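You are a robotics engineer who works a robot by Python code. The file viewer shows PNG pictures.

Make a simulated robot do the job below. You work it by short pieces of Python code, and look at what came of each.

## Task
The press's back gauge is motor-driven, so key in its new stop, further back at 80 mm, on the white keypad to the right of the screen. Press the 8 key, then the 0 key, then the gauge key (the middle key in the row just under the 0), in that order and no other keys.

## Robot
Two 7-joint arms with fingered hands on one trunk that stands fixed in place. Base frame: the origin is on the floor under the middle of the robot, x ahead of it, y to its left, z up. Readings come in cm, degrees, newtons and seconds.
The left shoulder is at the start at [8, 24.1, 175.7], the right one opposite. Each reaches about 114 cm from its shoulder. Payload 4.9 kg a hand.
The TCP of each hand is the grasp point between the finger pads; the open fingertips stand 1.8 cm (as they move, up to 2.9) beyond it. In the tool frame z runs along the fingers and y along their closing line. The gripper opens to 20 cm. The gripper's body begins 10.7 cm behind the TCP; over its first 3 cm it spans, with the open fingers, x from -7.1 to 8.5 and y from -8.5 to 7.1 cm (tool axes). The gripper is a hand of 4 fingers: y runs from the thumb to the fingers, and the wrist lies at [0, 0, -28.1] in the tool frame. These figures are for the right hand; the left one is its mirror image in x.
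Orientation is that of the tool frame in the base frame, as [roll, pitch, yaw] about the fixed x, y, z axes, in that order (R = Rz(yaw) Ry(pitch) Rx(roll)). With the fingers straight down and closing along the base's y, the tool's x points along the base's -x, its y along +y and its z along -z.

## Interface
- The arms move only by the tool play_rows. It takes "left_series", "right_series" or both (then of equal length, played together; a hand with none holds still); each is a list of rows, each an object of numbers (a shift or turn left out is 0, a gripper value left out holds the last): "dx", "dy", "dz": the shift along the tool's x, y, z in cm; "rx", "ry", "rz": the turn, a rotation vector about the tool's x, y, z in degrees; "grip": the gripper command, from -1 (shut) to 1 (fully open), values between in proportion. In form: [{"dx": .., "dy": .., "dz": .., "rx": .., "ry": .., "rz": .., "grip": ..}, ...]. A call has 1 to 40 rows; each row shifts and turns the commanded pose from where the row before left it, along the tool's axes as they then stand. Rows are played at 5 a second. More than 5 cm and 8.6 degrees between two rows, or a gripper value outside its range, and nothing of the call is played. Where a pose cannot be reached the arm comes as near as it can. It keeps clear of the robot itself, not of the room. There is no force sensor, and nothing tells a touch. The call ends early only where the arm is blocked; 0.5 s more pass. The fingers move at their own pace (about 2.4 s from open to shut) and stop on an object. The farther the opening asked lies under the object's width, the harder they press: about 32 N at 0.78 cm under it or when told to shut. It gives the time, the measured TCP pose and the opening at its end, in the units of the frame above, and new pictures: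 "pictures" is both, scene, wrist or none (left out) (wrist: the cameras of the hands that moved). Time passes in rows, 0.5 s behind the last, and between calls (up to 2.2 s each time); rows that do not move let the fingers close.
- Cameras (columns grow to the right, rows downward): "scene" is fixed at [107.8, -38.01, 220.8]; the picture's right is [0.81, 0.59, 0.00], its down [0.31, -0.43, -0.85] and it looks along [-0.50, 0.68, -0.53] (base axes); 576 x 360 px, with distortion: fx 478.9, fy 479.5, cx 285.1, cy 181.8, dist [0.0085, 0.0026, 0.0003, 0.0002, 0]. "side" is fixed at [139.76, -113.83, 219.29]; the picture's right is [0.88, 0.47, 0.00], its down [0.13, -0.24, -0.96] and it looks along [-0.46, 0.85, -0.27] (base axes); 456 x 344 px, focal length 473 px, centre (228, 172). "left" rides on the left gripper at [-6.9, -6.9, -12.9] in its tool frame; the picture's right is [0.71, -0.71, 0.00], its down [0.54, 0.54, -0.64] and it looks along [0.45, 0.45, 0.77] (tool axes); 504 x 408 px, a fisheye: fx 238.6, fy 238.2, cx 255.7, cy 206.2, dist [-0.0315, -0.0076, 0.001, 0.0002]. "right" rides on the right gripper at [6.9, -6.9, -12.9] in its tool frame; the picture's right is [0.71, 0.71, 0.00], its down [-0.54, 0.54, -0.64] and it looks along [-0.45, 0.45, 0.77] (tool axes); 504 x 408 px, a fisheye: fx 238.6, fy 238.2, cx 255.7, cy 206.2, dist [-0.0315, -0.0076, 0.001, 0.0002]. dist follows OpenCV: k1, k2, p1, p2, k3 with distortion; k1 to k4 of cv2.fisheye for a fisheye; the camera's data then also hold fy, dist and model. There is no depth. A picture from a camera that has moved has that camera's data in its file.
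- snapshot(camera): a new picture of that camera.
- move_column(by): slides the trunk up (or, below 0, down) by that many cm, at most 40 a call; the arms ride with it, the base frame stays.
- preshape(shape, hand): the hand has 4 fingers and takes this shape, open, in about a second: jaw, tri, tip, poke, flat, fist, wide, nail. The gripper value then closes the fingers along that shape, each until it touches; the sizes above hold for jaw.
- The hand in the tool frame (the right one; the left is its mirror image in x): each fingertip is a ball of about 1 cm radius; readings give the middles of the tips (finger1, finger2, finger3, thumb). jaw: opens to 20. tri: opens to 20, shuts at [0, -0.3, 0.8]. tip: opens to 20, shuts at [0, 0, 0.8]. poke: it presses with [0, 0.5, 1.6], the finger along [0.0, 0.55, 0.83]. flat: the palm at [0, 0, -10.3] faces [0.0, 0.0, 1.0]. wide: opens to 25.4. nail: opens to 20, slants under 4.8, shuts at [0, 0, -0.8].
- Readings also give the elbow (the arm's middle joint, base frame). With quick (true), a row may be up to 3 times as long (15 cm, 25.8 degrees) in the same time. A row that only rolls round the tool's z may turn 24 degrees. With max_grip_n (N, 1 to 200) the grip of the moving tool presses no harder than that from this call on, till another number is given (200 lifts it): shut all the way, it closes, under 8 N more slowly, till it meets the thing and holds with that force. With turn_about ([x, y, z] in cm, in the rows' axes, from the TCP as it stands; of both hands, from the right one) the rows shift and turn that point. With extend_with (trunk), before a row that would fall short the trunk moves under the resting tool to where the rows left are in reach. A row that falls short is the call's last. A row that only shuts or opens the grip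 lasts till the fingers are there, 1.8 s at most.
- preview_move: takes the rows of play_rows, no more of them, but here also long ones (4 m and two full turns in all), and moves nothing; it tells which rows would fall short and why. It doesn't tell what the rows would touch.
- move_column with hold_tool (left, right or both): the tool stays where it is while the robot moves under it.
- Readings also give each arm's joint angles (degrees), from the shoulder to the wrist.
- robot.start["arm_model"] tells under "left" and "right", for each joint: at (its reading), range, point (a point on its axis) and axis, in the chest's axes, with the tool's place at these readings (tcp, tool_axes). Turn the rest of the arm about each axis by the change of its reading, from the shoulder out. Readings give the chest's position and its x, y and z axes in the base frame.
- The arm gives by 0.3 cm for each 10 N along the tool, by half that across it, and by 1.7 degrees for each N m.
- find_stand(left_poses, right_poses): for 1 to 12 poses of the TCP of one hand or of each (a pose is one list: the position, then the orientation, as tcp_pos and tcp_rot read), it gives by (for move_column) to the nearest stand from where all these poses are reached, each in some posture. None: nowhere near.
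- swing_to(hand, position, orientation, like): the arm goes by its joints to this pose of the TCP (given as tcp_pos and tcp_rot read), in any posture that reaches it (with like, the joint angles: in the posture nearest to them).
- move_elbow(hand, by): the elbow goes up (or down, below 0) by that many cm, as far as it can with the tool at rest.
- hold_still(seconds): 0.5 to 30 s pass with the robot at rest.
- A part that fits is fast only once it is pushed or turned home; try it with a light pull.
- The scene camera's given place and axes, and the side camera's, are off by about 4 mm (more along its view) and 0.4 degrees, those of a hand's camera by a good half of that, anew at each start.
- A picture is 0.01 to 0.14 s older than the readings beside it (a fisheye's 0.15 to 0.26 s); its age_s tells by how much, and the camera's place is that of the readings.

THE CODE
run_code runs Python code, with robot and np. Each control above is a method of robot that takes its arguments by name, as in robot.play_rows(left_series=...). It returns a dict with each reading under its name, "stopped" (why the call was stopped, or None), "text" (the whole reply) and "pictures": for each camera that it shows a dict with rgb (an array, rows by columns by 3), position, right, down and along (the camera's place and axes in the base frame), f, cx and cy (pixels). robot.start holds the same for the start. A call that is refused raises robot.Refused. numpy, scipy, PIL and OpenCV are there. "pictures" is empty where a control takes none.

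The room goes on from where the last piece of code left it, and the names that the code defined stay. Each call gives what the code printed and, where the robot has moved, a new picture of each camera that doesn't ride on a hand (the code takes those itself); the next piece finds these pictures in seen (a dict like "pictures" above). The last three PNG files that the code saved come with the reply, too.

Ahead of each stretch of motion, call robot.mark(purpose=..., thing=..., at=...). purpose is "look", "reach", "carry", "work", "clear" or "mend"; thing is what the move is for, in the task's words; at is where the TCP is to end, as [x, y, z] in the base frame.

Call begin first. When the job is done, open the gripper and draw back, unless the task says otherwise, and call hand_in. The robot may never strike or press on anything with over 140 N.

Request:
begin()

```text
The code runs in /workdir/runs/start0.
time: 0.0
left_tcp_pos: [32.92, 24.17, 188.43]
left_tcp_rot: [180.0, -0.2, -180.0]
left_gripper_width: 19.98
left_shape: jaw
left_fingertips: [[-11.05, -0.05, 0.83], [-0.03, 10.95, 0.84], [11.0, -0.03, 0.76], [-0.07, -10.92, 0.76]]
left_joint angles: [72.9, 116.9, -34.8, 124.4, -33.1, 110.4, -13.1]
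left_elbow: [21.64, 59.75, 199.1]
right_tcp_pos: [48.73, -10.04, 186.2]
right_tcp_rot: [180.0, -0.1, 179.9]
right_gripper_width: 20.0
right_shape: jaw
right_fingertips: [[10.88, 0.02, 0.84], [-0.02, 10.94, 0.78], [-10.85, 0.09, 0.8], [0.01, -11.02, 0.83]]
right_joint angles: [39.9, 114.9, -54.5, 107.8, 127.1, -111.9, -6.6]
right_elbow: [40.78, -46.51, 196.64]
trunk travel left (down, up): [-77.5, 6.5]
chest position: [0.68, 0.2, 175.76]
chest axes: [[1.0, 0.0004, -0.0034], [-0.0004, 1.0, -0.0007], [0.0034, 0.0007, 1.0]]
at 0 s; pictures: scene, side
```

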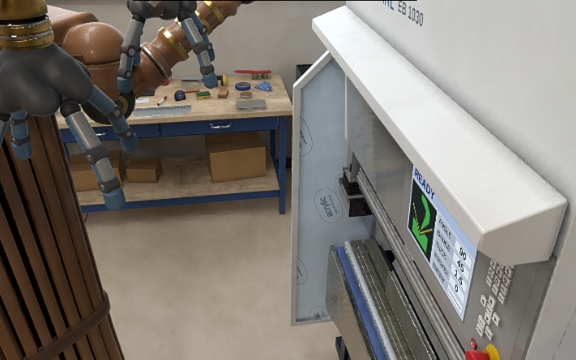

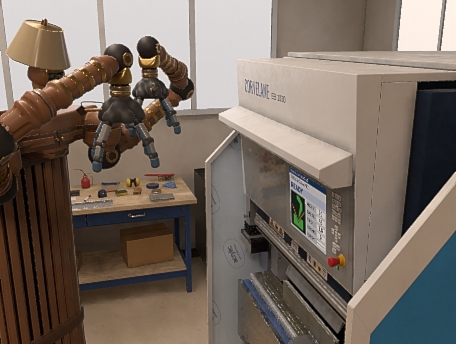

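```python
from PIL import Image
import cv2, json
st=robot.start
print(st.keys())
for k,v in st.items():
    if k!='pictures': print(k, v)
P=st['pictures']
for k,v in P.items():
    print(k,{a:b for a,b in v.items() if a!='rgb'})
def up(rgb,box,s,name):
    im=Image.fromarray(rgb).crop(box); im=im.resize((im.width*s,im.height*s),Image.BICUBIC); im.save(name)
up(P['scene']['rgb'],(400,150,576,360),5,'a.png')
up(P['side']['rgb'],(270,150,370,290),7,'b.png')
r=robot.snapshot(camera='right'); l=robot.snapshot(camera='left')
print(r['text'])
Image.fromarray(np.hstack([l['pictures']['left']['rgb'],r['pictures']['right']['rgb']])).save('c.png')
```

```text
dict_keys(['stopped', 'text', 'time', 'left_tcp_pos', 'left_tcp_rot', 'left_gripper_width', 'left_shape', 'left_fingertips', 'left_joint angles', 'left_elbow', 'right_tcp_pos', 'right_tcp_rot', 'right_gripper_width', 'right_shape', 'right_fingertips', 'right_joint angles', 'right_elbow', 'trunk travel left (down, up)', 'chest position', 'chest axes', 'pictures', 'arm_model'])
stopped None
text time: 0.0
left_tcp_pos: [32.92, 24.17, 188.43]
left_tcp_rot: [180.0, -0.2, -180.0]
left_gripper_width: 19.98
left_shape: jaw
left_fingertips: [[-11.05, -0.05, 0.83], [-0.03, 10.95, 0.84], [11.0, -0.03, 0.76], [-0.07, -10.92, 0.76]]
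left_joint angles: [72.9, 116.9, -34.8, 124.4, -33.1, 110.4, -13.1]
left_elbow: [21.64, 59.75, 199.1]
right_tcp_pos: [48.73, -10.04, 186.2]
right_tcp_rot: [180.0, -0.1, 179.9]
right_gripper_width: 20.0
right_shape: jaw
right_fingertips: [[10.88, 0.02, 0.84], [-0.02, 10.94, 0.78], [-10.85, 0.09, 0.8], [0.01, -11.02, 0.83]]
right_joint angles: [39.9, 114.9, -54.5, 107.8, 127.1, -111.9, -6.6]
right_elbow: [40.78, -46.51, 196.64]
trunk travel left (down, up): [-77.5, 6.5]
chest position: [0.68, 0.2, 175.76]
chest axes: [[1.0, 0.0004, -0.0034], [-0.0004, 1.0, -0.0007], [0.0034, 0.0007, 1.0]]
time 0.0
left_tcp_pos [32.92, 24.17, 188.43]
left_tcp_rot [180.0, -0.2, -180.0]
left_gripper_width 19.98
left_shape jaw
left_fingertips [[-11.05, -0.05, 0.83], [-0.03, 10.95, 0.84], [11.0, -0.03, 0.76], [-0.07, -10.92, 0.76]]
left_joint angles [72.9, 116.9, -34.8, 124.4, -33.1, 110.4, -13.1]
left_elbow [21.64, 59.75, 199.1]
right_tcp_pos [48.73, -10.04, 186.2]
right_tcp_rot [180.0, -0.1, 179.9]
right_gripper_width 20.0
right_shape jaw
right_fingertips [[10.88, 0.02, 0.84], [-0.02, 10.94, 0.78], [-10.85, 0.09, 0.8], [0.01, -11.02, 0.83]]
right_joint angles [39.9, 114.9, -54.5, 107.8, 127.1, -111.9, -6.6]
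right_elbow [40.78, -46.51, 196.64]
trunk travel left (down, up) [-77.5, 6.5]
chest position [0.68, 0.2, 175.76]
chest axes [[1.0, 0.0004, -0.0034], [-0.0004, 1.0, -0.0007], [0.0034, 0.0007, 1.0]]
arm_model {'left': {'at': [72.89, 116.92, -34.84, 124.36, -33.06, 110.38, -13.12], 'range': [[-107.0, 107.0], [-66.0, 124.0], [-147.0, 147.0], [2.0, 147.0], [-164.0, 164.0], [-115.0, 115.0], [-172.0, 172.0]], 'point': [[7.36, 23.97, 11.09], [7.4, 23.98, 0.06], [10.9, 35.4, 6.15], [20.86, 59.9, 23.4], [25.56, 49.53, 31.27], [31.49, 23.89, 41.06], [31.53, 23.9, 34.06]], 'axis': [[-0.0034, -0.0007, 1.0], [0.9557, -0.2943, 0.0031], [-0.2608, -0.8518, -0.4542], [0.8622, 0.006, -0.5065], [-0.2112, 0.9132, -0.3486], [0.9738, 0.2274, 0.0058], [-0.0058, -0.0008, 1.0]], 'slides': [False, False, False, False, False, False, False], 'tcp': [31.65, 23.92, 12.99], 'tool_axes': [[-1.0, -0.0004, -0.0058], [-0.0004, 1.0, 0.0008], [0.0058, 0.0008, -1.0]]}, 'right': {'at': [39.88, 114.87, -54.5, 107.78, 127.09, -111.9, -6.64], 'range': [[-107.0, 107.0], [-66.0, 124.0], [-147.0, 147.0], [2.0, 147.0], [-164.0, 164.0], [-115.0, 115.0], [-172.0, 172.0]], 'point': [[7.36, -24.22, 11.05], [7.4, -24.21, 0.02], [16.72, -32.02, 5.69], [39.85, -47.0, 21.11], [44.4, -36.14, 28.38], [47.34, -10.28, 38.89], [47.38, -10.27, 31.89]], 'axis': [[0.0034, 0.0007, -1.0], [-0.6411, -0.7674, -0.0027], [0.6948, -0.582, 0.4225], [-0.6375, -0.2266, 0.7364], [0.1048, 0.9214, 0.3743], [0.9933, -0.1152, 0.0055], [0.0057, 0.0008, -1.0]], 'slides': [False, False, False, False, False, False, False], 'tcp': [47.5, -10.26, 10.82], 'tool_axes': [[-1.0, -0.0004, -0.0057], [-0.0004, 1.0, 0.0008], [0.0057, 0.0008, -1.0]]}}
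scene {'position': array([107.8 , -38.01, 220.8 ]), 'right': array([0.806 , 0.5919, 0.    ]), 'down': array([ 0.3127, -0.4258, -0.8491]), 'along': array([-0.5025,  0.6844, -0.5283]), 'f': 478.9, 'cx': 285.1, 'cy': 181.8, 'fy': 479.5, 'dist': array([0.0085, 0.0026, 0.0003, 0.0002, 0.    ]), 'model': 'radial', 'age_s': 0.042}
right {'position': array([ 41.81, -16.85, 199.17]), 'right': array([-0.7071,  0.7072,  0.0009]), 'down': array([0.5428, 0.542 , 0.6415]), 'along': array([ 0.4532,  0.4541, -0.7671]), 'f': 238.6, 'cx': 255.7, 'cy': 206.2, 'fy': 238.2, 'dist': array([-0.0315, -0.0076,  0.001 ,  0.0002]), 'model': 'fisheye', 'age_s': 0.253}
left {'position': array([ 39.97,  17.36, 201.47]), 'right': array([-7.071e-01, -7.071e-01,  2.000e-04]), 'down': array([-0.5413,  0.5415,  0.6431]), 'along': array([-0.4549,  0.4547, -0.7657]), 'f': 238.6, 'cx': 255.7, 'cy': 206.2, 'fy': 238.2, 'dist': array([-0.0315, -0.0076,  0.001 ,  0.0002]), 'model': 'fisheye', 'age_s': 0.225}
side {'position': array([ 139.76, -113.83,  219.29]), 'right': array([0.8809, 0.4733, 0.    ]), 'down': array([ 0.1282, -0.2386, -0.9626]), 'along': array([-0.4556,  0.848 , -0.2708]), 'f': 472.6, 'cx': 228.0, 'cy': 172.0, 'age_s': 0.023}
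taken
at 0 s; pictures: a.png, b.png, c.png
```

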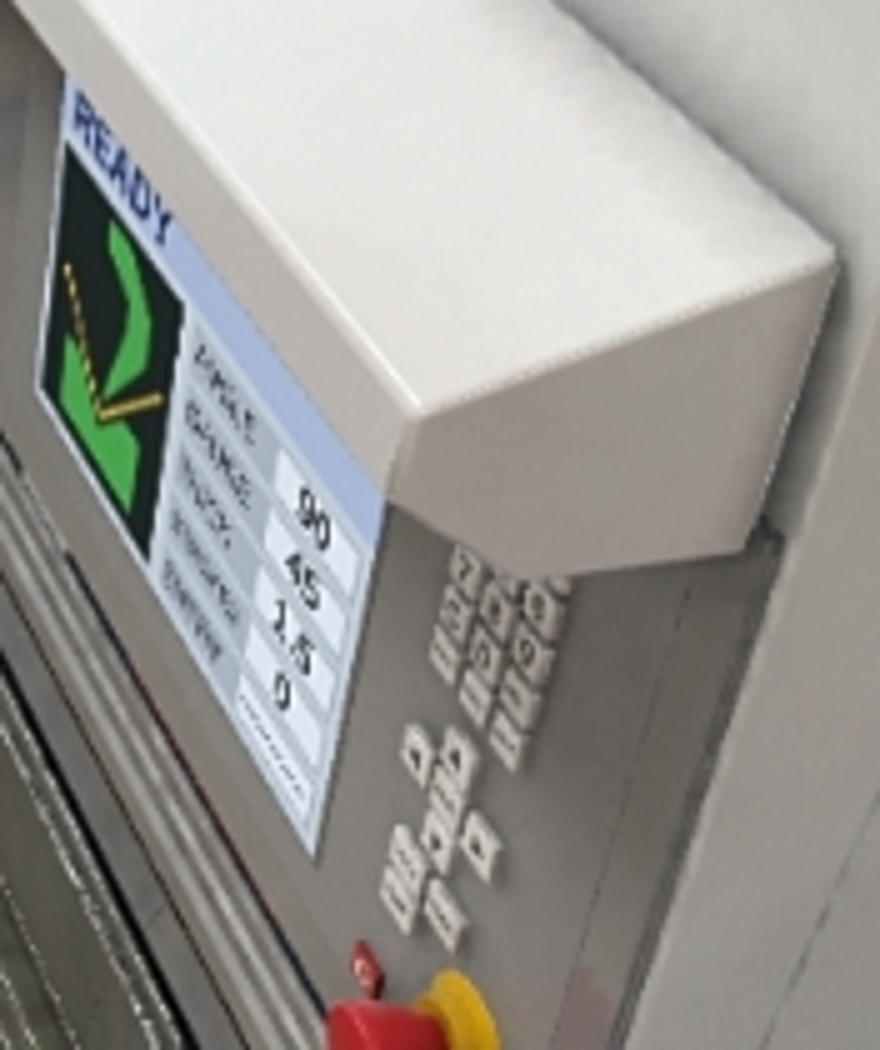

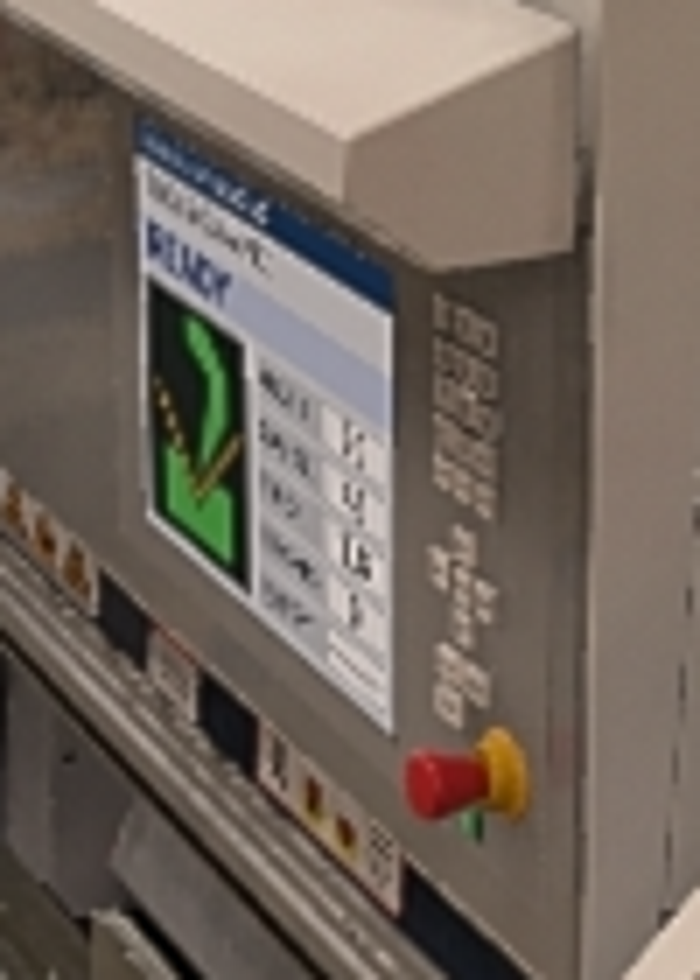

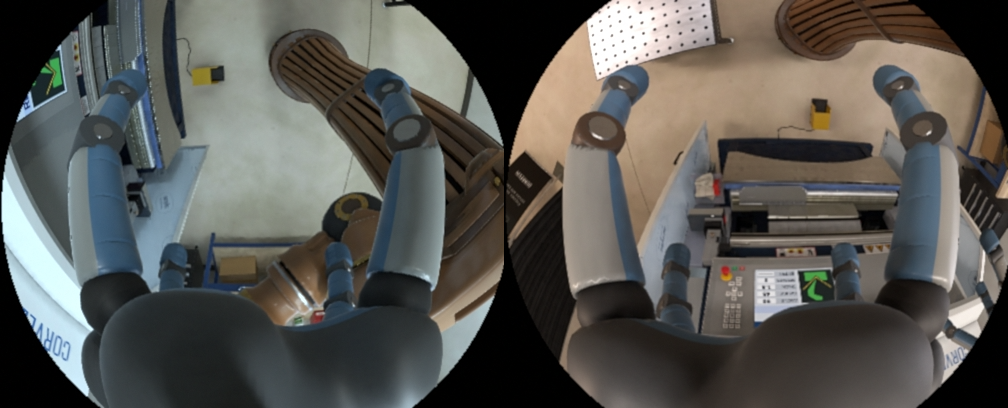

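```python
R0=r['pictures']['right']
up(R0['rgb'],(180,240,350,345),7,'a.png')
up(P['scene']['rgb'],(455,240,530,360),9,'b.png')
up(P['side']['rgb'],(310,180,360,280),10,'c.png')
def ray(c,u,v):
    K=np.array([[c['f'],0,c['cx']],[0,c.get('fy',c['f']),c['cy']],[0,0,1.]])
    p=np.array([[[u,v]]],float)
    m=c.get('model')
    if m=='fisheye': x,y=cv2.fisheye.undistortPoints(p,K,np.array(c['dist'],float))[0,0]
    elif m=='radial': x,y=cv2.undistortPoints(p,K,np.array(c['dist'],float))[0,0]
    else: x,y=(u-c['cx'])/c['f'],(v-c['cy'])/c['f']
    d=x*np.array(c['right'])+y*np.array(c['down'])+np.array(c['along'])
    return np.array(c['position'],float),d/np.linalg.norm(d)
def proj(c,X):
    X=np.atleast_2d(X)-np.array(c['position'])
    q=np.stack([X@c['right'],X@c['down'],X@c['along']],1)
    K=np.array([[c['f'],0,c['cx']],[0,c.get('fy',c['f']),c['cy']],[0,0,1.]])
    m=c.get('model')
    if m=='fisheye':
        rr=np.hypot(q[:,0],q[:,1]); th=np.arctan2(rr,q[:,2]); k=c['dist']
        td=th*(1+k[0]*th**2+k[1]*th**4+k[2]*th**6+k[3]*th**8)
        return np.stack([K[0,0]*td*q[:,0]/rr+K[0,2],K[1,1]*td*q[:,1]/rr+K[1,2]],1)
    return cv2.projectPoints(q.reshape(-1,1,3),np.zeros(3),np.zeros(3),K,np.array(c.get('dist',np.zeros(5)),float))[0][:,0]
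def tri(obs):
    A=np.zeros((3,3));b=np.zeros(3)
    for c,u,v in obs:
        o,d=ray(c,u,v);M=np.eye(3)-np.outer(d,d);A+=M;b+=M@o
    X=np.linalg.solve(A,b)
    return X.round(2),[ (proj(c,X)[0]-[u,v]).round(1) for c,u,v in obs]
S=P['scene'];D=P['side']
def s5(x,y): return (S,400+x/5-.5,150+y/5-.5)
def d7(x,y): return (D,270+x/7-.5,150+y/7-.5)
print('screen BR',tri([s5(315,860),d7(393,738)]))
print('screen BL',tri([s5(35,388),d7(146,516)]))
print('hood front top R',tri([s5(417,415),d7(345,142)]))
print('hood front bot R',tri([s5(388,497),d7(345,200)]))
print('hood back top R',tri([s5(836,257),d7(577,35)]))
print('hood back bot R',tri([s5(745,550),d7(575,248)]))
print('hood mid bot R',tri([s5(515,576),d7(437,270)]))
```

```text
screen BR (array([ 97.05,  38.4 , 145.06]), [array([2.2, 0.1]), array([-1.2,  0.2])])
screen BL (array([ 74.74,  61.34, 144.88]), [array([2.2, 0.2]), array([-1.3,  0. ])])
hood front top R (array([ 99.35,  17.79, 181.91]), [array([ 1.9, -0.2]), array([-0.8,  0.2])])
hood front bot R (array([ 99.41,  17.44, 179.41]), [array([ 3.3, -0.2]), array([-1.3,  0.3])])
hood back top R (array([106.89,  25.77, 185.66]), [array([ 2.3, -0.7]), array([-0.8,  0.4])])
hood back bot R (array([107.44,  25.36, 176.22]), [array([ 3.2, -0.5]), array([-1.2,  0.5])])
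hood mid bot R (array([102.56,  21.05, 175.73]), [array([ 3.3, -0.3]), array([-1.3,  0.4])])
at 0 s; pictures: a.png, b.png, c.png
```

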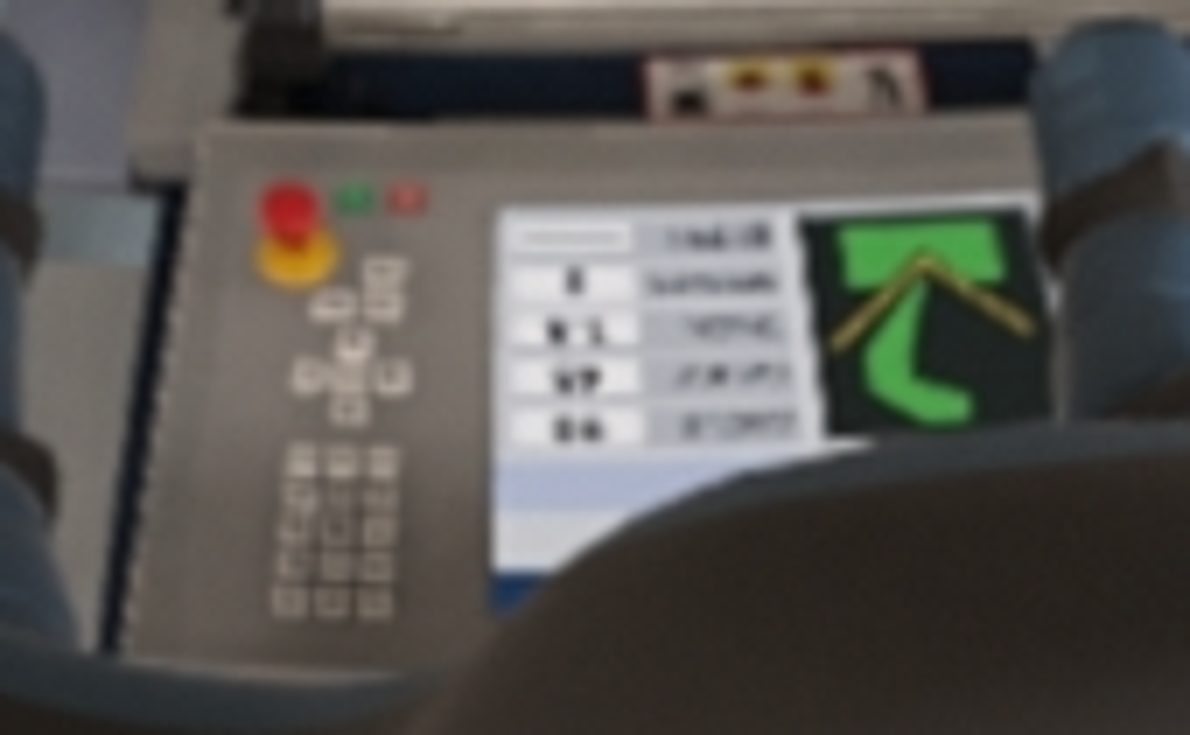

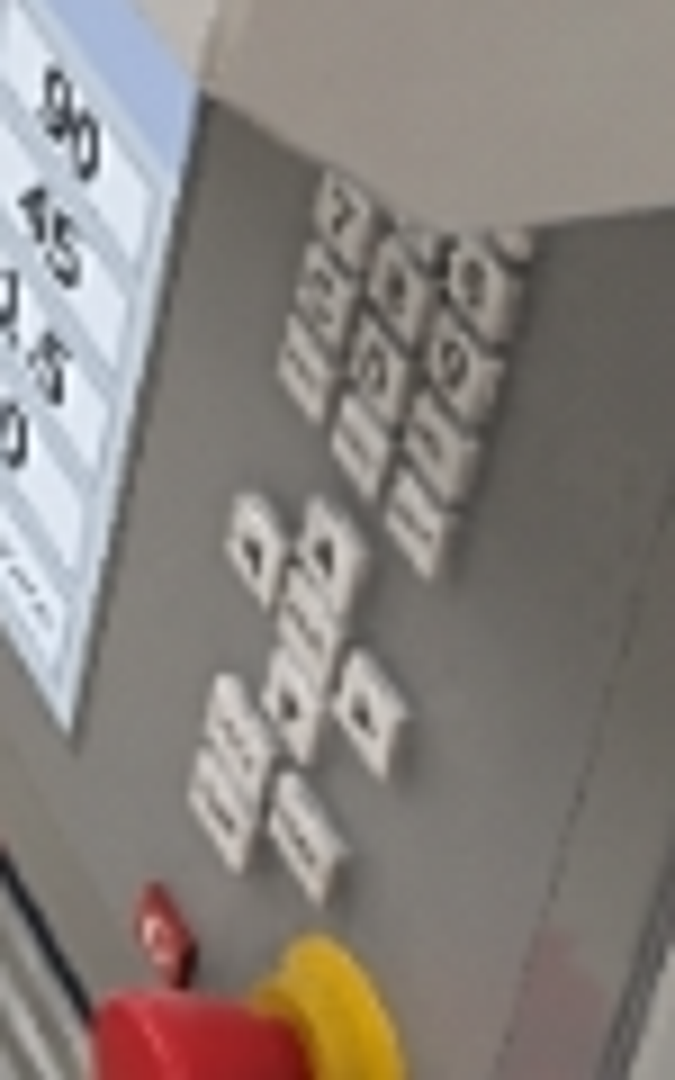

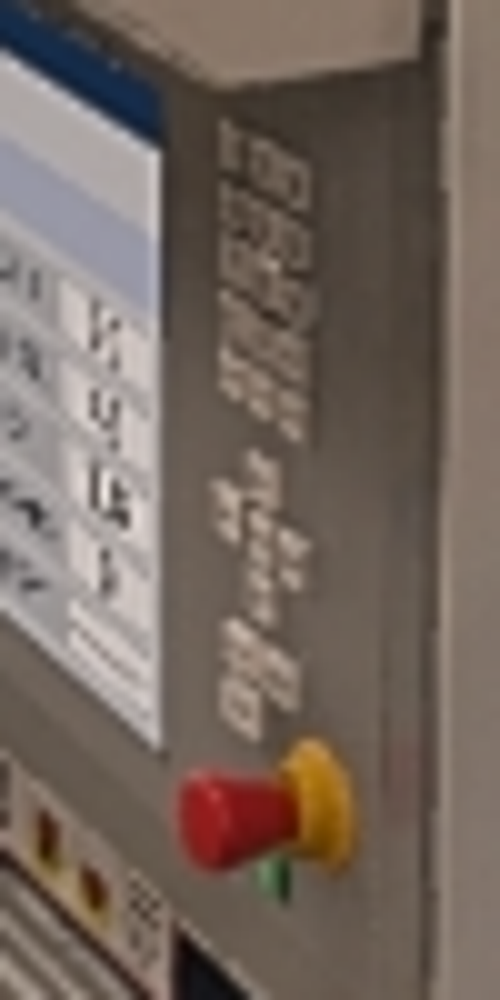

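```python
def r7(x,y): return (R0,180+x/7-.5,240+y/7-.5)
def s9(x,y): return (S,455+x/9-.5,240+y/9-.5)
def d10(x,y): return (D,310+x/10-.5,180+y/10-.5)
print('screen BR',tri([s5(315,860),d7(393,738),r7(498,207)]))
print('screen BR',tri([s5(315,860),r7(498,207)]))
print('screen BR',tri([d7(393,738),r7(498,207)]))
print('left arrow',tri([s9(252,548),d10(228,510),r7(392,378)]))
print('right arrow',tri([s9(366,712),d10(293,562),r7(309,375)]))
print('r5 L',tri([s9(302,370),d10(233,378),r7(381,463)]))
print('r5 M',tri([s9(358,447),d10(262,400),r7(341,461)]))
print('r5 R',tri([s9(415,525),d10(293,420),r7(302,460)]))
print('estop',tri([d10(203,822),r7(288,208)]))
print('green scr corner',tri([s5(148,566),d7(248,598),r7(797,214)]))
print('green scr corner BL',tri([s5(42,385),d7(152,510),r7(1022,208)]))
print('green scr corner TR',tri([s5(186,305),d7(247,348),r7(824,437)]))
print('title R',tri([d7(393,316),r7(493,572)]))
```

```text
screen BR (array([ 97.42,  36.54, 146.  ]), [array([1.9, 3.5]), array([-1.6,  0. ]), array([0.9, 1.4])])
screen BR (array([ 96.94,  35.97, 146.45]), [array([-1.1,  2.6]), array([0.7, 1.2])])
screen BR (array([ 97.8 ,  36.48, 145.71]), [array([-0.6,  1.1]), array([0.1, 1.1])])
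left arrow (array([100.4 ,  31.99, 157.58]), [array([2.9, 3.3]), array([-1.8, -0.1]), array([0.8, 1. ])])
right arrow (array([103.44,  29.01, 157.5 ]), [array([3. , 3.9]), array([-1.8, -0.2]), array([0.9, 1. ])])
r5 L (array([100.42,  31.58, 162.59]), [array([3.2, 3.6]), array([-1.7, -0.5]), array([0.8, 0.7])])
r5 M (array([101.83,  30.17, 162.54]), [array([3. , 3.6]), array([-1.6, -0.5]), array([0.8, 0.7])])
r5 R (array([103.23,  28.8 , 162.55]), [array([3.1, 3.5]), array([-1.6, -0.4]), array([0.8, 0.7])])
estop (array([102.39,  25.52, 149.05]), [array([-0.6,  0.9]), array([0.1, 1. ])])
green scr corner (array([ 85.62,  48.29, 146.8 ]), [array([1.7, 3.2]), array([-1.4, -0.1]), array([0.9, 1.4])])
green scr corner BL (array([ 76.35,  57.67, 147.04]), [array([1.9, 3.4]), array([-1.5, -0.4]), array([1. , 1.3])])
green scr corner TR (array([ 85.14,  47.69, 161.45]), [array([1.9, 3.6]), array([-1.4, -0.2]), array([1. , 1.4])])
title R (array([ 96.92,  35.62, 168.36]), [array([-0.2,  0.6]), array([0.1, 0.6])])
at 0 s; pictures: none, as the robot has not moved
```

```python
from scipy.spatial.transform import Rotation as Rot, Slerp
def Rm(rpy): return Rot.from_euler('xyz',rpy,degrees=True).as_matrix()
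def rpy(R): return Rot.from_matrix(R).as_euler('xyz',degrees=True)
n=np.array([1,1,0])/2**.5; rt=np.array([1,-1,0])/2**.5; Z=np.array([0,0,1.])
def rows_from(poses,p0,R0_):
    rows=[];p,R=np.array(p0,float),R0_
    for q,Q in poses:
        d=R.T@(q-p); w=Rot.from_matrix(R.T@Q).as_rotvec(degrees=True)
        rows.append(dict(dx=d[0],dy=d[1],dz=d[2],rx=w[0],ry=w[1],rz=w[2])); p,R=q,Q
    return [{k:float(v) for k,v in r_.items()} for r_ in rows]
def line(p0,R0_,p1,R1,N,ease=True):
    s=np.arange(1,N+1)/N
    if ease: s=0.5*s+0.5*(1-np.cos(np.pi*s))/2
    sl=Slerp([0,1],Rot.from_matrix([R0_,R1]))
    return [(np.array(p0)+(np.array(p1)-p0)*t,sl(min(t,1)).as_matrix()) for t in s]
K8=np.array([101.8,30.1,166.5])
tip=np.array([0,.5,1.6])
Rd=Rot.from_rotvec(rt*np.pi/2).as_matrix()@Rm([180,0,180])
print(Rd.round(2),rpy(Rd))
for h in ['right','left']:
    p0=np.array(st[h+'_tcp_pos']);Q0=Rm(st[h+'_tcp_rot'])
    for roll in [0,45,-45]:
        Q=Rd@Rot.from_euler('z',roll,degrees=True).as_matrix()
        pa=K8-12*n-Q@tip; pb=K8+0.5*n-Q@tip
        poses=line(p0,Q0,pa,Q,22)+line(pa,Q,pb,Q,4)+line(pb,Q,pb-4*Z,Q,2)
        o=robot.preview_move(**{h+'_series':rows_from(poses,p0,Q0)})
        print(h,roll,o['text'], [k for k in o])
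```

```text
[[-0.5  -0.5   0.71]
 [ 0.5   0.5   0.71]
 [-0.71  0.71 -0.  ]] [ 90.  45. 135.]
right 0 every row is in reach
right fingertips at the last pose, as now bent (base frame): [[96.2, 35.1, 154.6], [96.1, 35.1, 170.0], [107.1, 24.2, 170.0], [107.2, 24.2, 154.6]] ['stopped', 'text', 'every row is in reach', 'right fingertips at the last pose, as now bent (base frame)', 'pictures']
right 45 every row is in reach
right fingertips at the last pose, as now bent (base frame): [[93.7, 37.6, 162.1], [101.4, 29.9, 173.0], [109.1, 22.2, 162.2], [101.4, 29.9, 151.1]] ['stopped', 'text', 'every row is in reach', 'right fingertips at the last pose, as now bent (base frame)', 'pictures']
right -45 every row is in reach
right fingertips at the last pose, as now bent (base frame): [[101.8, 29.5, 151.7], [94.0, 37.2, 162.6], [101.7, 29.5, 173.5], [109.5, 21.8, 162.7]] ['stopped', 'text', 'every row is in reach', 'right fingertips at the last pose, as now bent (base frame)', 'pictures']
left 0 every row is in reach
left fingertips at the last pose, as now bent (base frame): [[107.2, 24.1, 170.2], [96.2, 35.1, 170.2], [96.2, 35.1, 154.7], [107.3, 24.1, 154.7]] ['stopped', 'text', 'every row is in reach', 'left fingertips at the last pose, as now bent (base frame)', 'pictures']
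left 45 left hand would fall short: row 7, 8, 9, 10, 11, 12, 13, 14, 15, 16, 17, 18, 19 (row 7: the arm would meet the robot's body; short by 0.4 cm and 1.0 degrees; another posture of the arm reaches the last pose; with extend_with the robot looks for a place from which the rows are in reach)
left fingertips at the last pose, as now bent (base frame): [[109.3, 22.0, 162.3], [101.4, 29.8, 173.3], [93.7, 37.6, 162.3], [101.5, 29.8, 151.3]] ['stopped', 'text', 'left hand would fall short', 'left fingertips at the last pose, as now bent (base frame)', 'pictures']
left -45 every row is in reach
left fingertips at the last pose, as now bent (base frame): [[101.8, 29.4, 173.8], [94.1, 37.2, 162.8], [101.9, 29.4, 151.8], [109.6, 21.7, 162.8]] ['stopped', 'text', 'every row is in reach', 'left fingertips at the last pose, as now bent (base frame)', 'pictures']
at 0 s; pictures: scene, side
```

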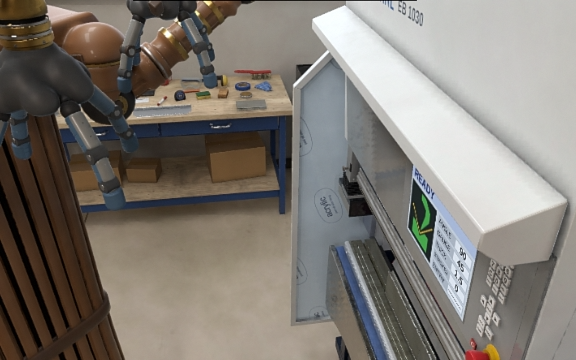

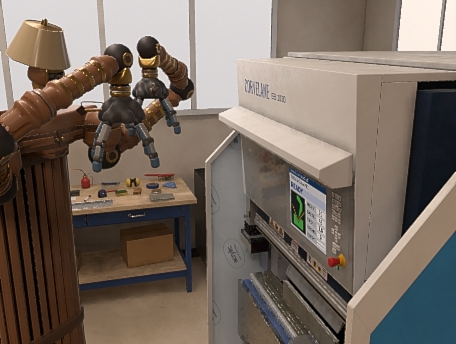

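```python
def loc(X): X=np.array(X); return np.array([X@rt,X@n,X[2]]).round(2)
for nm,ob in [('left guard corner',[(S,294,84),(D,206,163)]),('right guard corner',[(D,348,305),(R0,202,123)])]:
    X,e=tri(ob);print(nm,X,e,loc(X))
print('K8',loc(K8),'tcp',loc(st['right_tcp_pos']))
for X in [[99.35,17.79,181.91],[99.41,17.44,179.41],[107.44,25.36,176.22],[102.56,21.05,175.73],[102.39,25.52,149.05]]: print(loc(X))
robot.mark(purpose='reach',thing='8 key',at=[float(v) for v in K8-Rd@tip])
o=robot.preshape(shape='poke',hand='right'); print(o['text'])
r1=robot.snapshot(camera='right')['pictures']['right']
up(r1['rgb'],(0,0,504,408),2,'a.png')
```

```text
left guard corner [ -0.9  118.1  149.38] [array([2.6, 1.9]), array([-1.9, -1.3])] [-84.15  82.87 149.38]
right guard corner [ 92.57  -0.89 135.98] [array([-79.8,  26.5]), array([-18.5,  70.5])] [ 66.09  64.83 135.98]
K8 [ 50.7   93.27 166.5 ] tcp [ 41.56  27.36 186.2 ]
[ 57.67  82.83 181.91]
[ 57.96  82.63 179.41]
[ 58.04  93.9  176.22]
[ 57.64  87.41 175.73]
[ 54.36  90.45 149.05]
time: 1.6
left_tcp_pos: [32.93, 24.14, 188.4]
left_tcp_rot: [-179.9, -0.2, -179.9]
left_gripper_width: 19.98
left_shape: jaw
left_fingertips: [[-11.05, -0.05, 0.83], [-0.03, 10.95, 0.84], [11.0, -0.03, 0.76], [-0.07, -10.92, 0.76]]
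left_joint angles: [72.9, 116.9, -34.9, 124.4, -33.0, 110.3, -13.1]
left_elbow: [21.25, 59.76, 198.86]
right_tcp_pos: [48.68, -10.1, 186.25]
right_tcp_rot: [-179.9, -0.1, 179.9]
right_gripper_width: 0.0
right_shape: poke
right_fingertips: [[3.1, -0.07, -3.64], [-0.02, 3.25, -3.62], [-3.33, -0.05, -3.63], [-0.04, 0.18, 0.81]]
right_joint angles: [39.9, 114.8, -54.5, 107.8, 127.1, -112.0, -6.7]
right_elbow: [40.78, -46.51, 196.64]
trunk travel left (down, up): [-77.5, 6.5]
chest position: [0.68, 0.2, 175.76]
chest axes: [[1.0, 0.0, -0.0034], [0.0, 1.0, -0.0007], [0.0034, 0.0007, 1.0]]
at 2 s; pictures: scene, side, a.png
```

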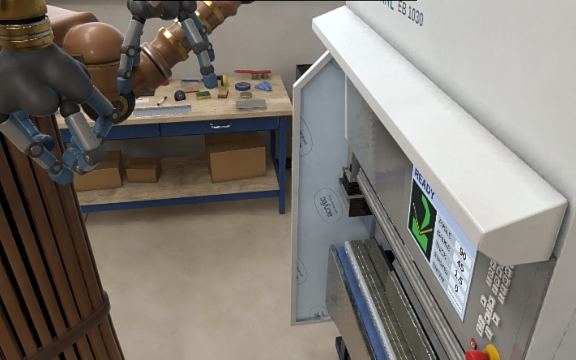

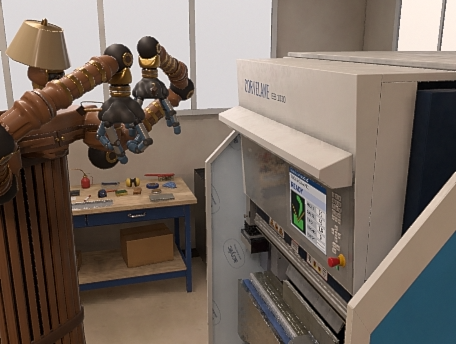

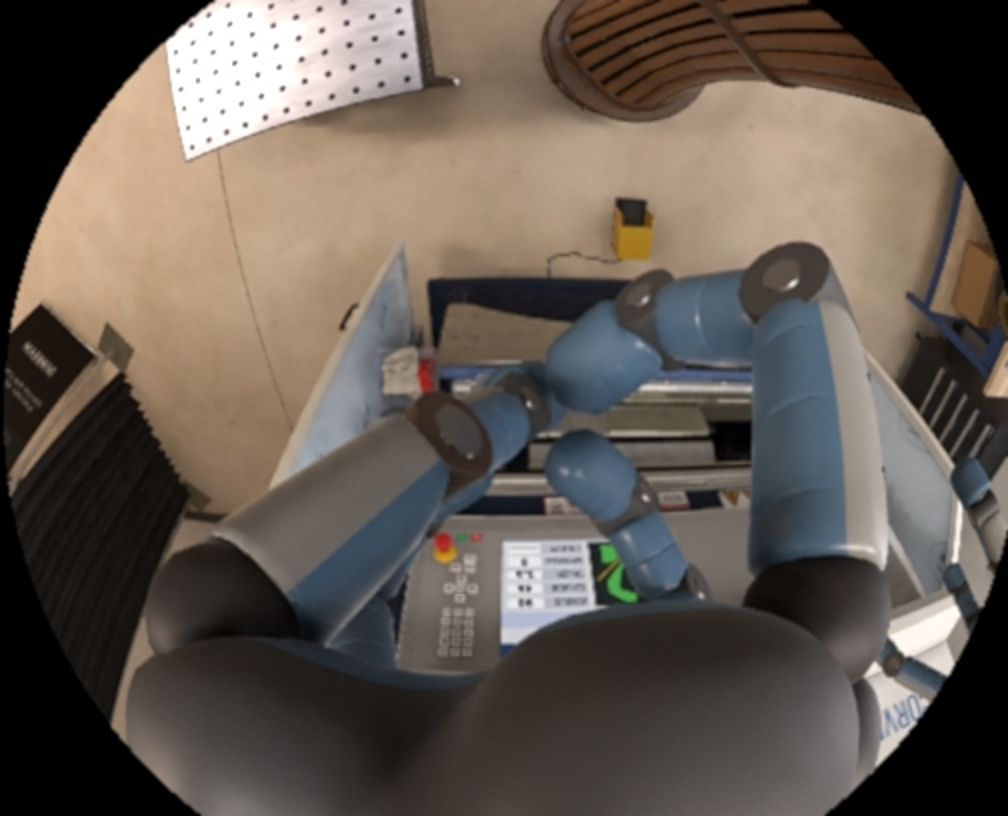

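```python
from PIL import ImageDraw
def overlay(c,box,s,name,pts=[],balls=[],rgb=None):
    im=Image.fromarray(c['rgb'] if rgb is None else rgb).crop(box); im=im.resize((im.width*s,im.height*s),Image.BICUBIC); d=ImageDraw.Draw(im)
    f=lambda u:((u[0]+.5-box[0])*s,(u[1]+.5-box[1])*s)
    for X in pts:
        x,y=f(proj(c,X)[0]); d.line([x-5,y,x+5,y],fill='red'); d.line([x,y-5,x,y+5],fill='red')
    for X in balls:
        v=X-c['position']; v/=np.linalg.norm(v); a=np.cross(v,[.3,.2,.9]); a/=np.linalg.norm(a); b=np.cross(v,a)
        q=[f(u) for u in proj(c,np.array([X+a*np.cos(t)+b*np.sin(t) for t in np.linspace(0,2*np.pi,40)]))]
        d.line(q,fill='yellow')
    im.save(name)
p=np.array(o['right_tcp_pos']);Q=Rm(o['right_tcp_rot'])
overlay(r1,(190,110,350,270),6,'a.png',balls=[p+Q@np.array(t) for t in o['right_fingertips']])
overlay(seen['scene'],(0,80,140,210),7,'b.png',balls=[p+Q@np.array(t) for t in o['right_fingertips']])
overlay(seen['side'],(90,110,170,180),10,'c.png',balls=[p+Q@np.array(t) for t in o['right_fingertips']])
oo,dd=ray(D,348,305); print('right guard corner',loc(oo+dd*(149.4-oo[2])/dd[2]))
oo,dd=ray(R0,202,123); print('right guard low corner',[loc(oo+dd*(z-oo[2])/dd[2]) for z in (60,80,100)])
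```

```text
right guard corner [ 79.25  82.67 149.4 ]
right guard low corner [array([74.61, 66.75, 60.  ]), array([69.85, 59.69, 80.  ]), array([ 65.09,  52.64, 100.  ])]
at 2 s; pictures: a.png, b.png, c.png
```

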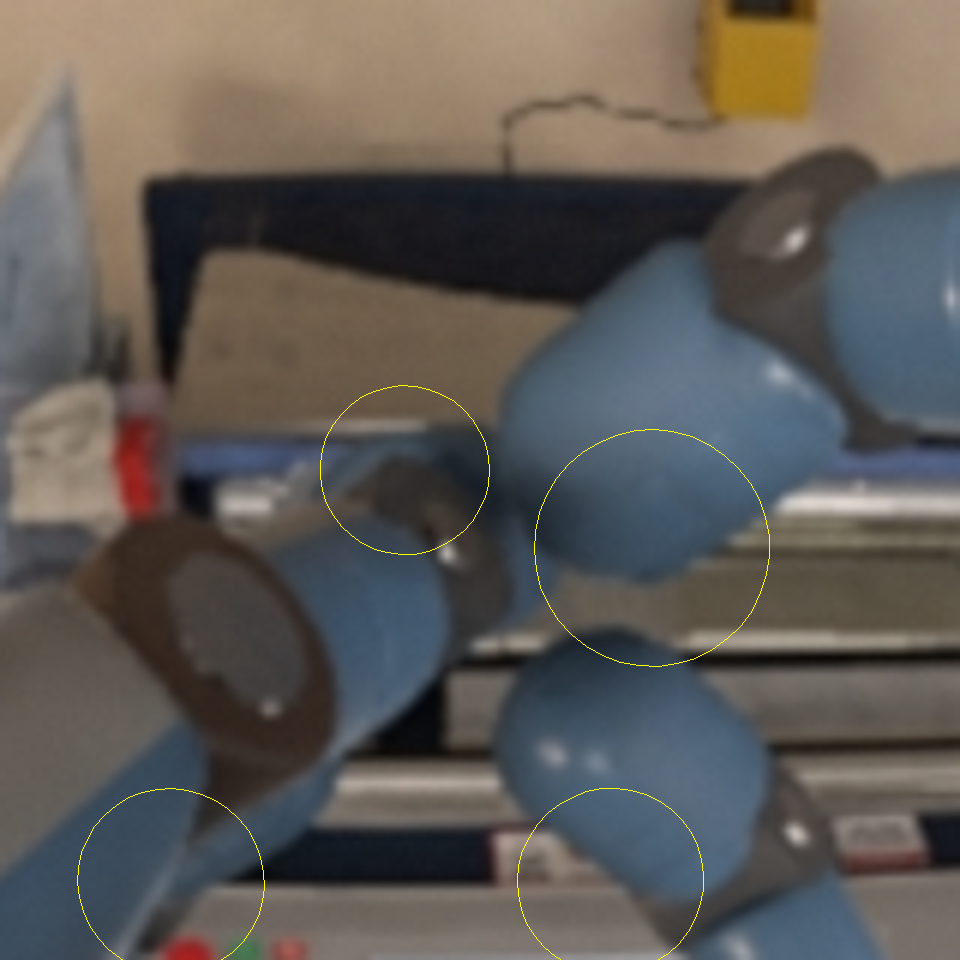

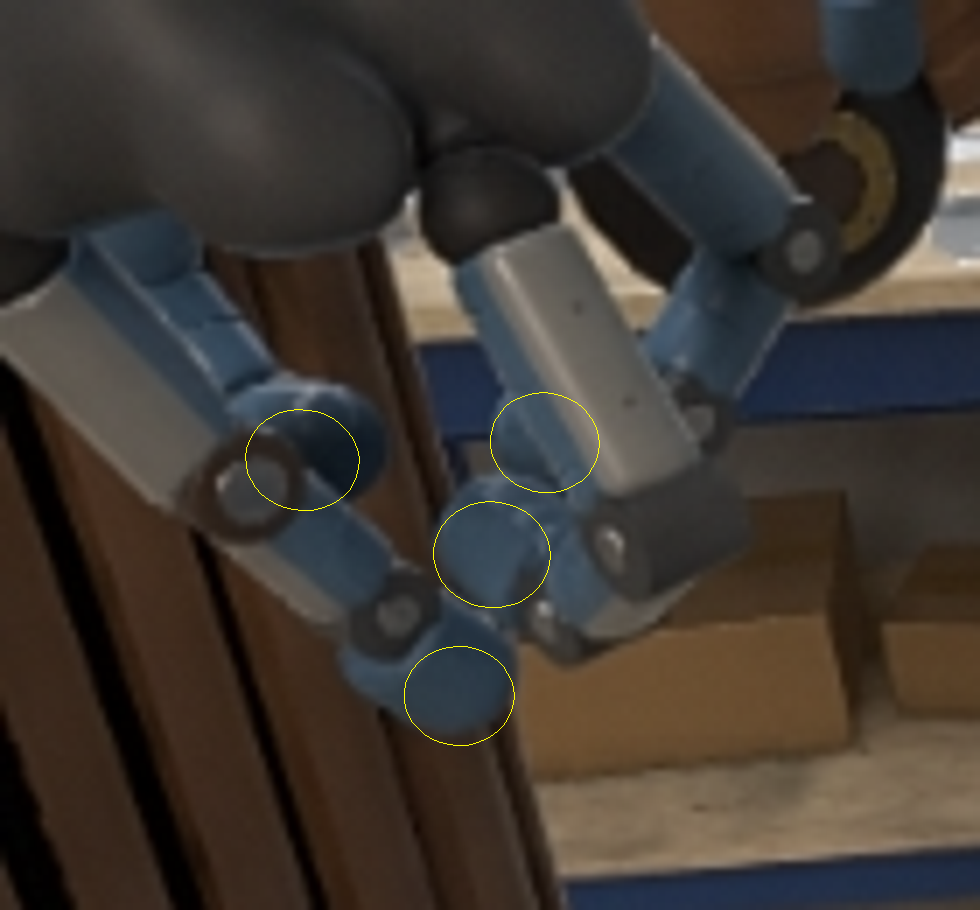

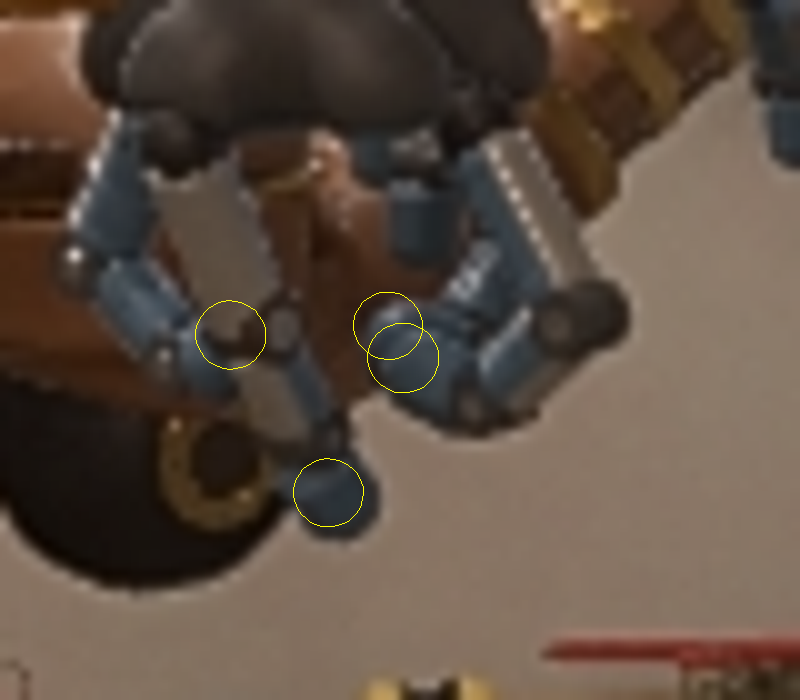

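```python
oo=robot.snapshot(camera='right'); print(oo['text'], oo.keys())
r1=oo['pictures']['right']
overlay(r1,(190,110,350,270),6,'a.png',balls=[p+Q@np.array(t) for t in o['right_fingertips']])
print({a:b for a,b in r1.items() if a!='rgb'})
print(Q.T@(r1['position']-p), Q.T@r1['along'])
```

```text
taken dict_keys(['stopped', 'text', 'taken', 'pictures'])
{'position': array([ 41.87, -16.93, 199.2 ]), 'right': array([-7.082e-01,  7.060e-01,  6.000e-04]), 'down': array([0.5422, 0.5433, 0.641 ]), 'along': array([ 0.4522,  0.4542, -0.7676]), 'f': 238.6, 'cx': 255.7, 'cy': 206.2, 'fy': 238.2, 'dist': array([-0.0315, -0.0076,  0.001 ,  0.0002]), 'model': 'fisheye', 'age_s': 0.256}
[  6.82066068  -6.86444612 -12.92615439] [-0.45274561  0.45632619  0.76601571]
at 2 s; pictures: a.png
```

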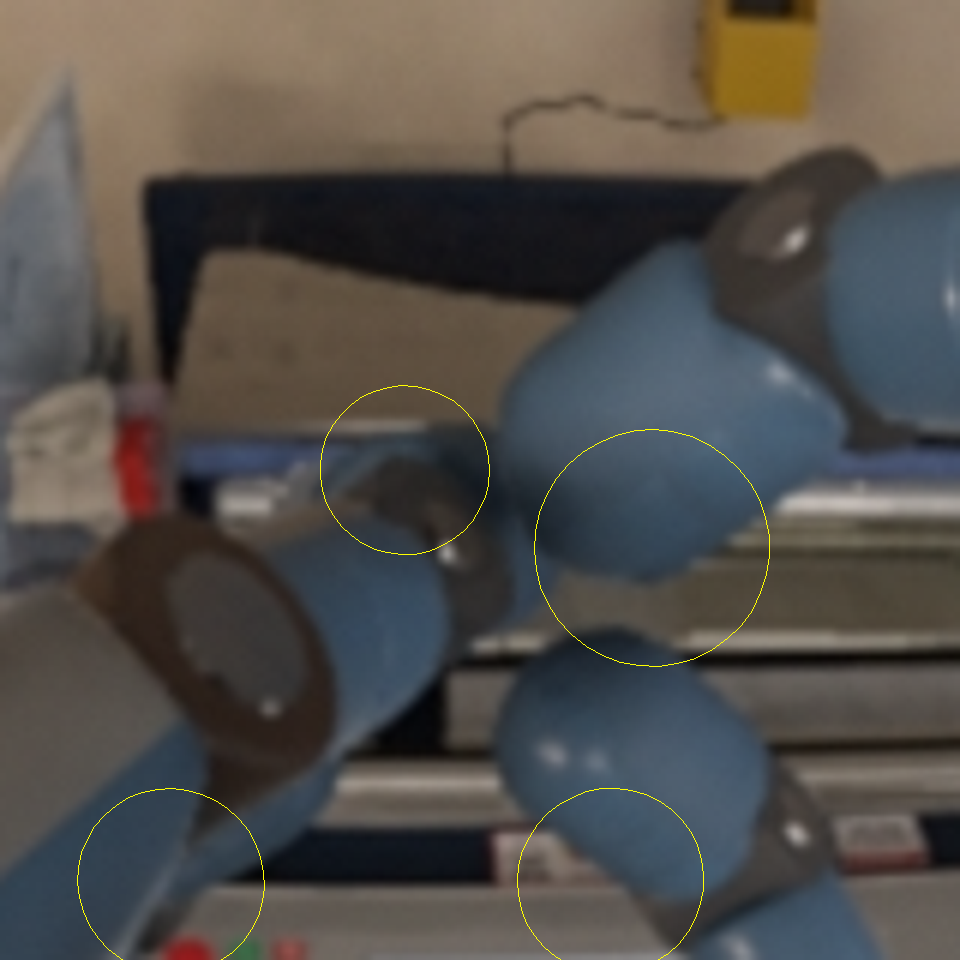

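```python
def line(p0,R0_,p1,R1,N):
    s=np.arange(1,N+1)/N; s=(1-np.cos(np.pi*s))/2
    sl=Slerp([0,1],Rot.from_matrix([R0_,R1]))
    return [(np.array(p0)+(np.array(p1)-p0)*t,sl(min(t,1)).as_matrix()) for t in s]
cp=np.array([48.70,-10.07,186.22]); cR=Rm([180.05,-0.1,179.9])
tipc=np.array([0,0.1,0.8])
def play(poses,pictures='wrist'):
    global cp,cR
    o=robot.play_rows(right_series=rows_from(poses,cp,cR),pictures=pictures)
    cp,cR=poses[-1]
    print('stopped',o['stopped'],'t',o['time'])
    print('cmd',loc(cp),'meas',loc(o['right_tcp_pos']),'rot err',Rot.from_matrix(cR.T@Rm(o['right_tcp_rot'])).as_rotvec(degrees=True).round(2))
    print(o['right_fingertips'],o['right_joint angles'],o['right_elbow'],o['chest position'])
    return o
pa=K8-9*n-Rd@tipc
poses=line(cp,cR,pa,Rd,22)
pv=robot.preview_move(right_series=rows_from(poses,cp,cR)); print(pv['text'])
if 'every row is in reach' in pv['text']:
    robot.mark(purpose='reach',thing='8 key',at=[float(v) for v in pa])
    o1=play(poses)
    c1=o1['pictures']['right']
    p=np.array(o1['right_tcp_pos']);Q=Rm(o1['right_tcp_rot'])
    overlay(c1,(0,0,504,408),2,'a.png',balls=[p+Q@np.array(t) for t in o1['right_fingertips']])
    overlay(c1,(190,60,330,220),6,'b.png',balls=[p+Q@np.array(t) for t in o1['right_fingertips']])
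```

```text
every row is in reach
right fingertips at the last pose, as now bent (base frame): [[90.7, 22.2, 164.4], [90.6, 22.2, 168.8], [93.9, 19.0, 168.9], [95.3, 23.8, 166.6]]
stopped None t 7.1
cmd [ 50.77  83.47 166.43] meas [ 50.69  83.37 166.44] rot err [ 0.13  0.07 -0.  ]
[[3.36, 0.0, -3.92], [-0.01, 3.32, -3.83], [-3.35, 0.0, -3.9], [0.0, 0.06, 0.85]] [11.7, 64.5, -66.3, 78.1, 21.0, -19.2, -8.6] [49.12, -28.9, 158.16] [0.66, 0.34, 175.72]
at 7 s; pictures: scene, side, a.png, b.png
```

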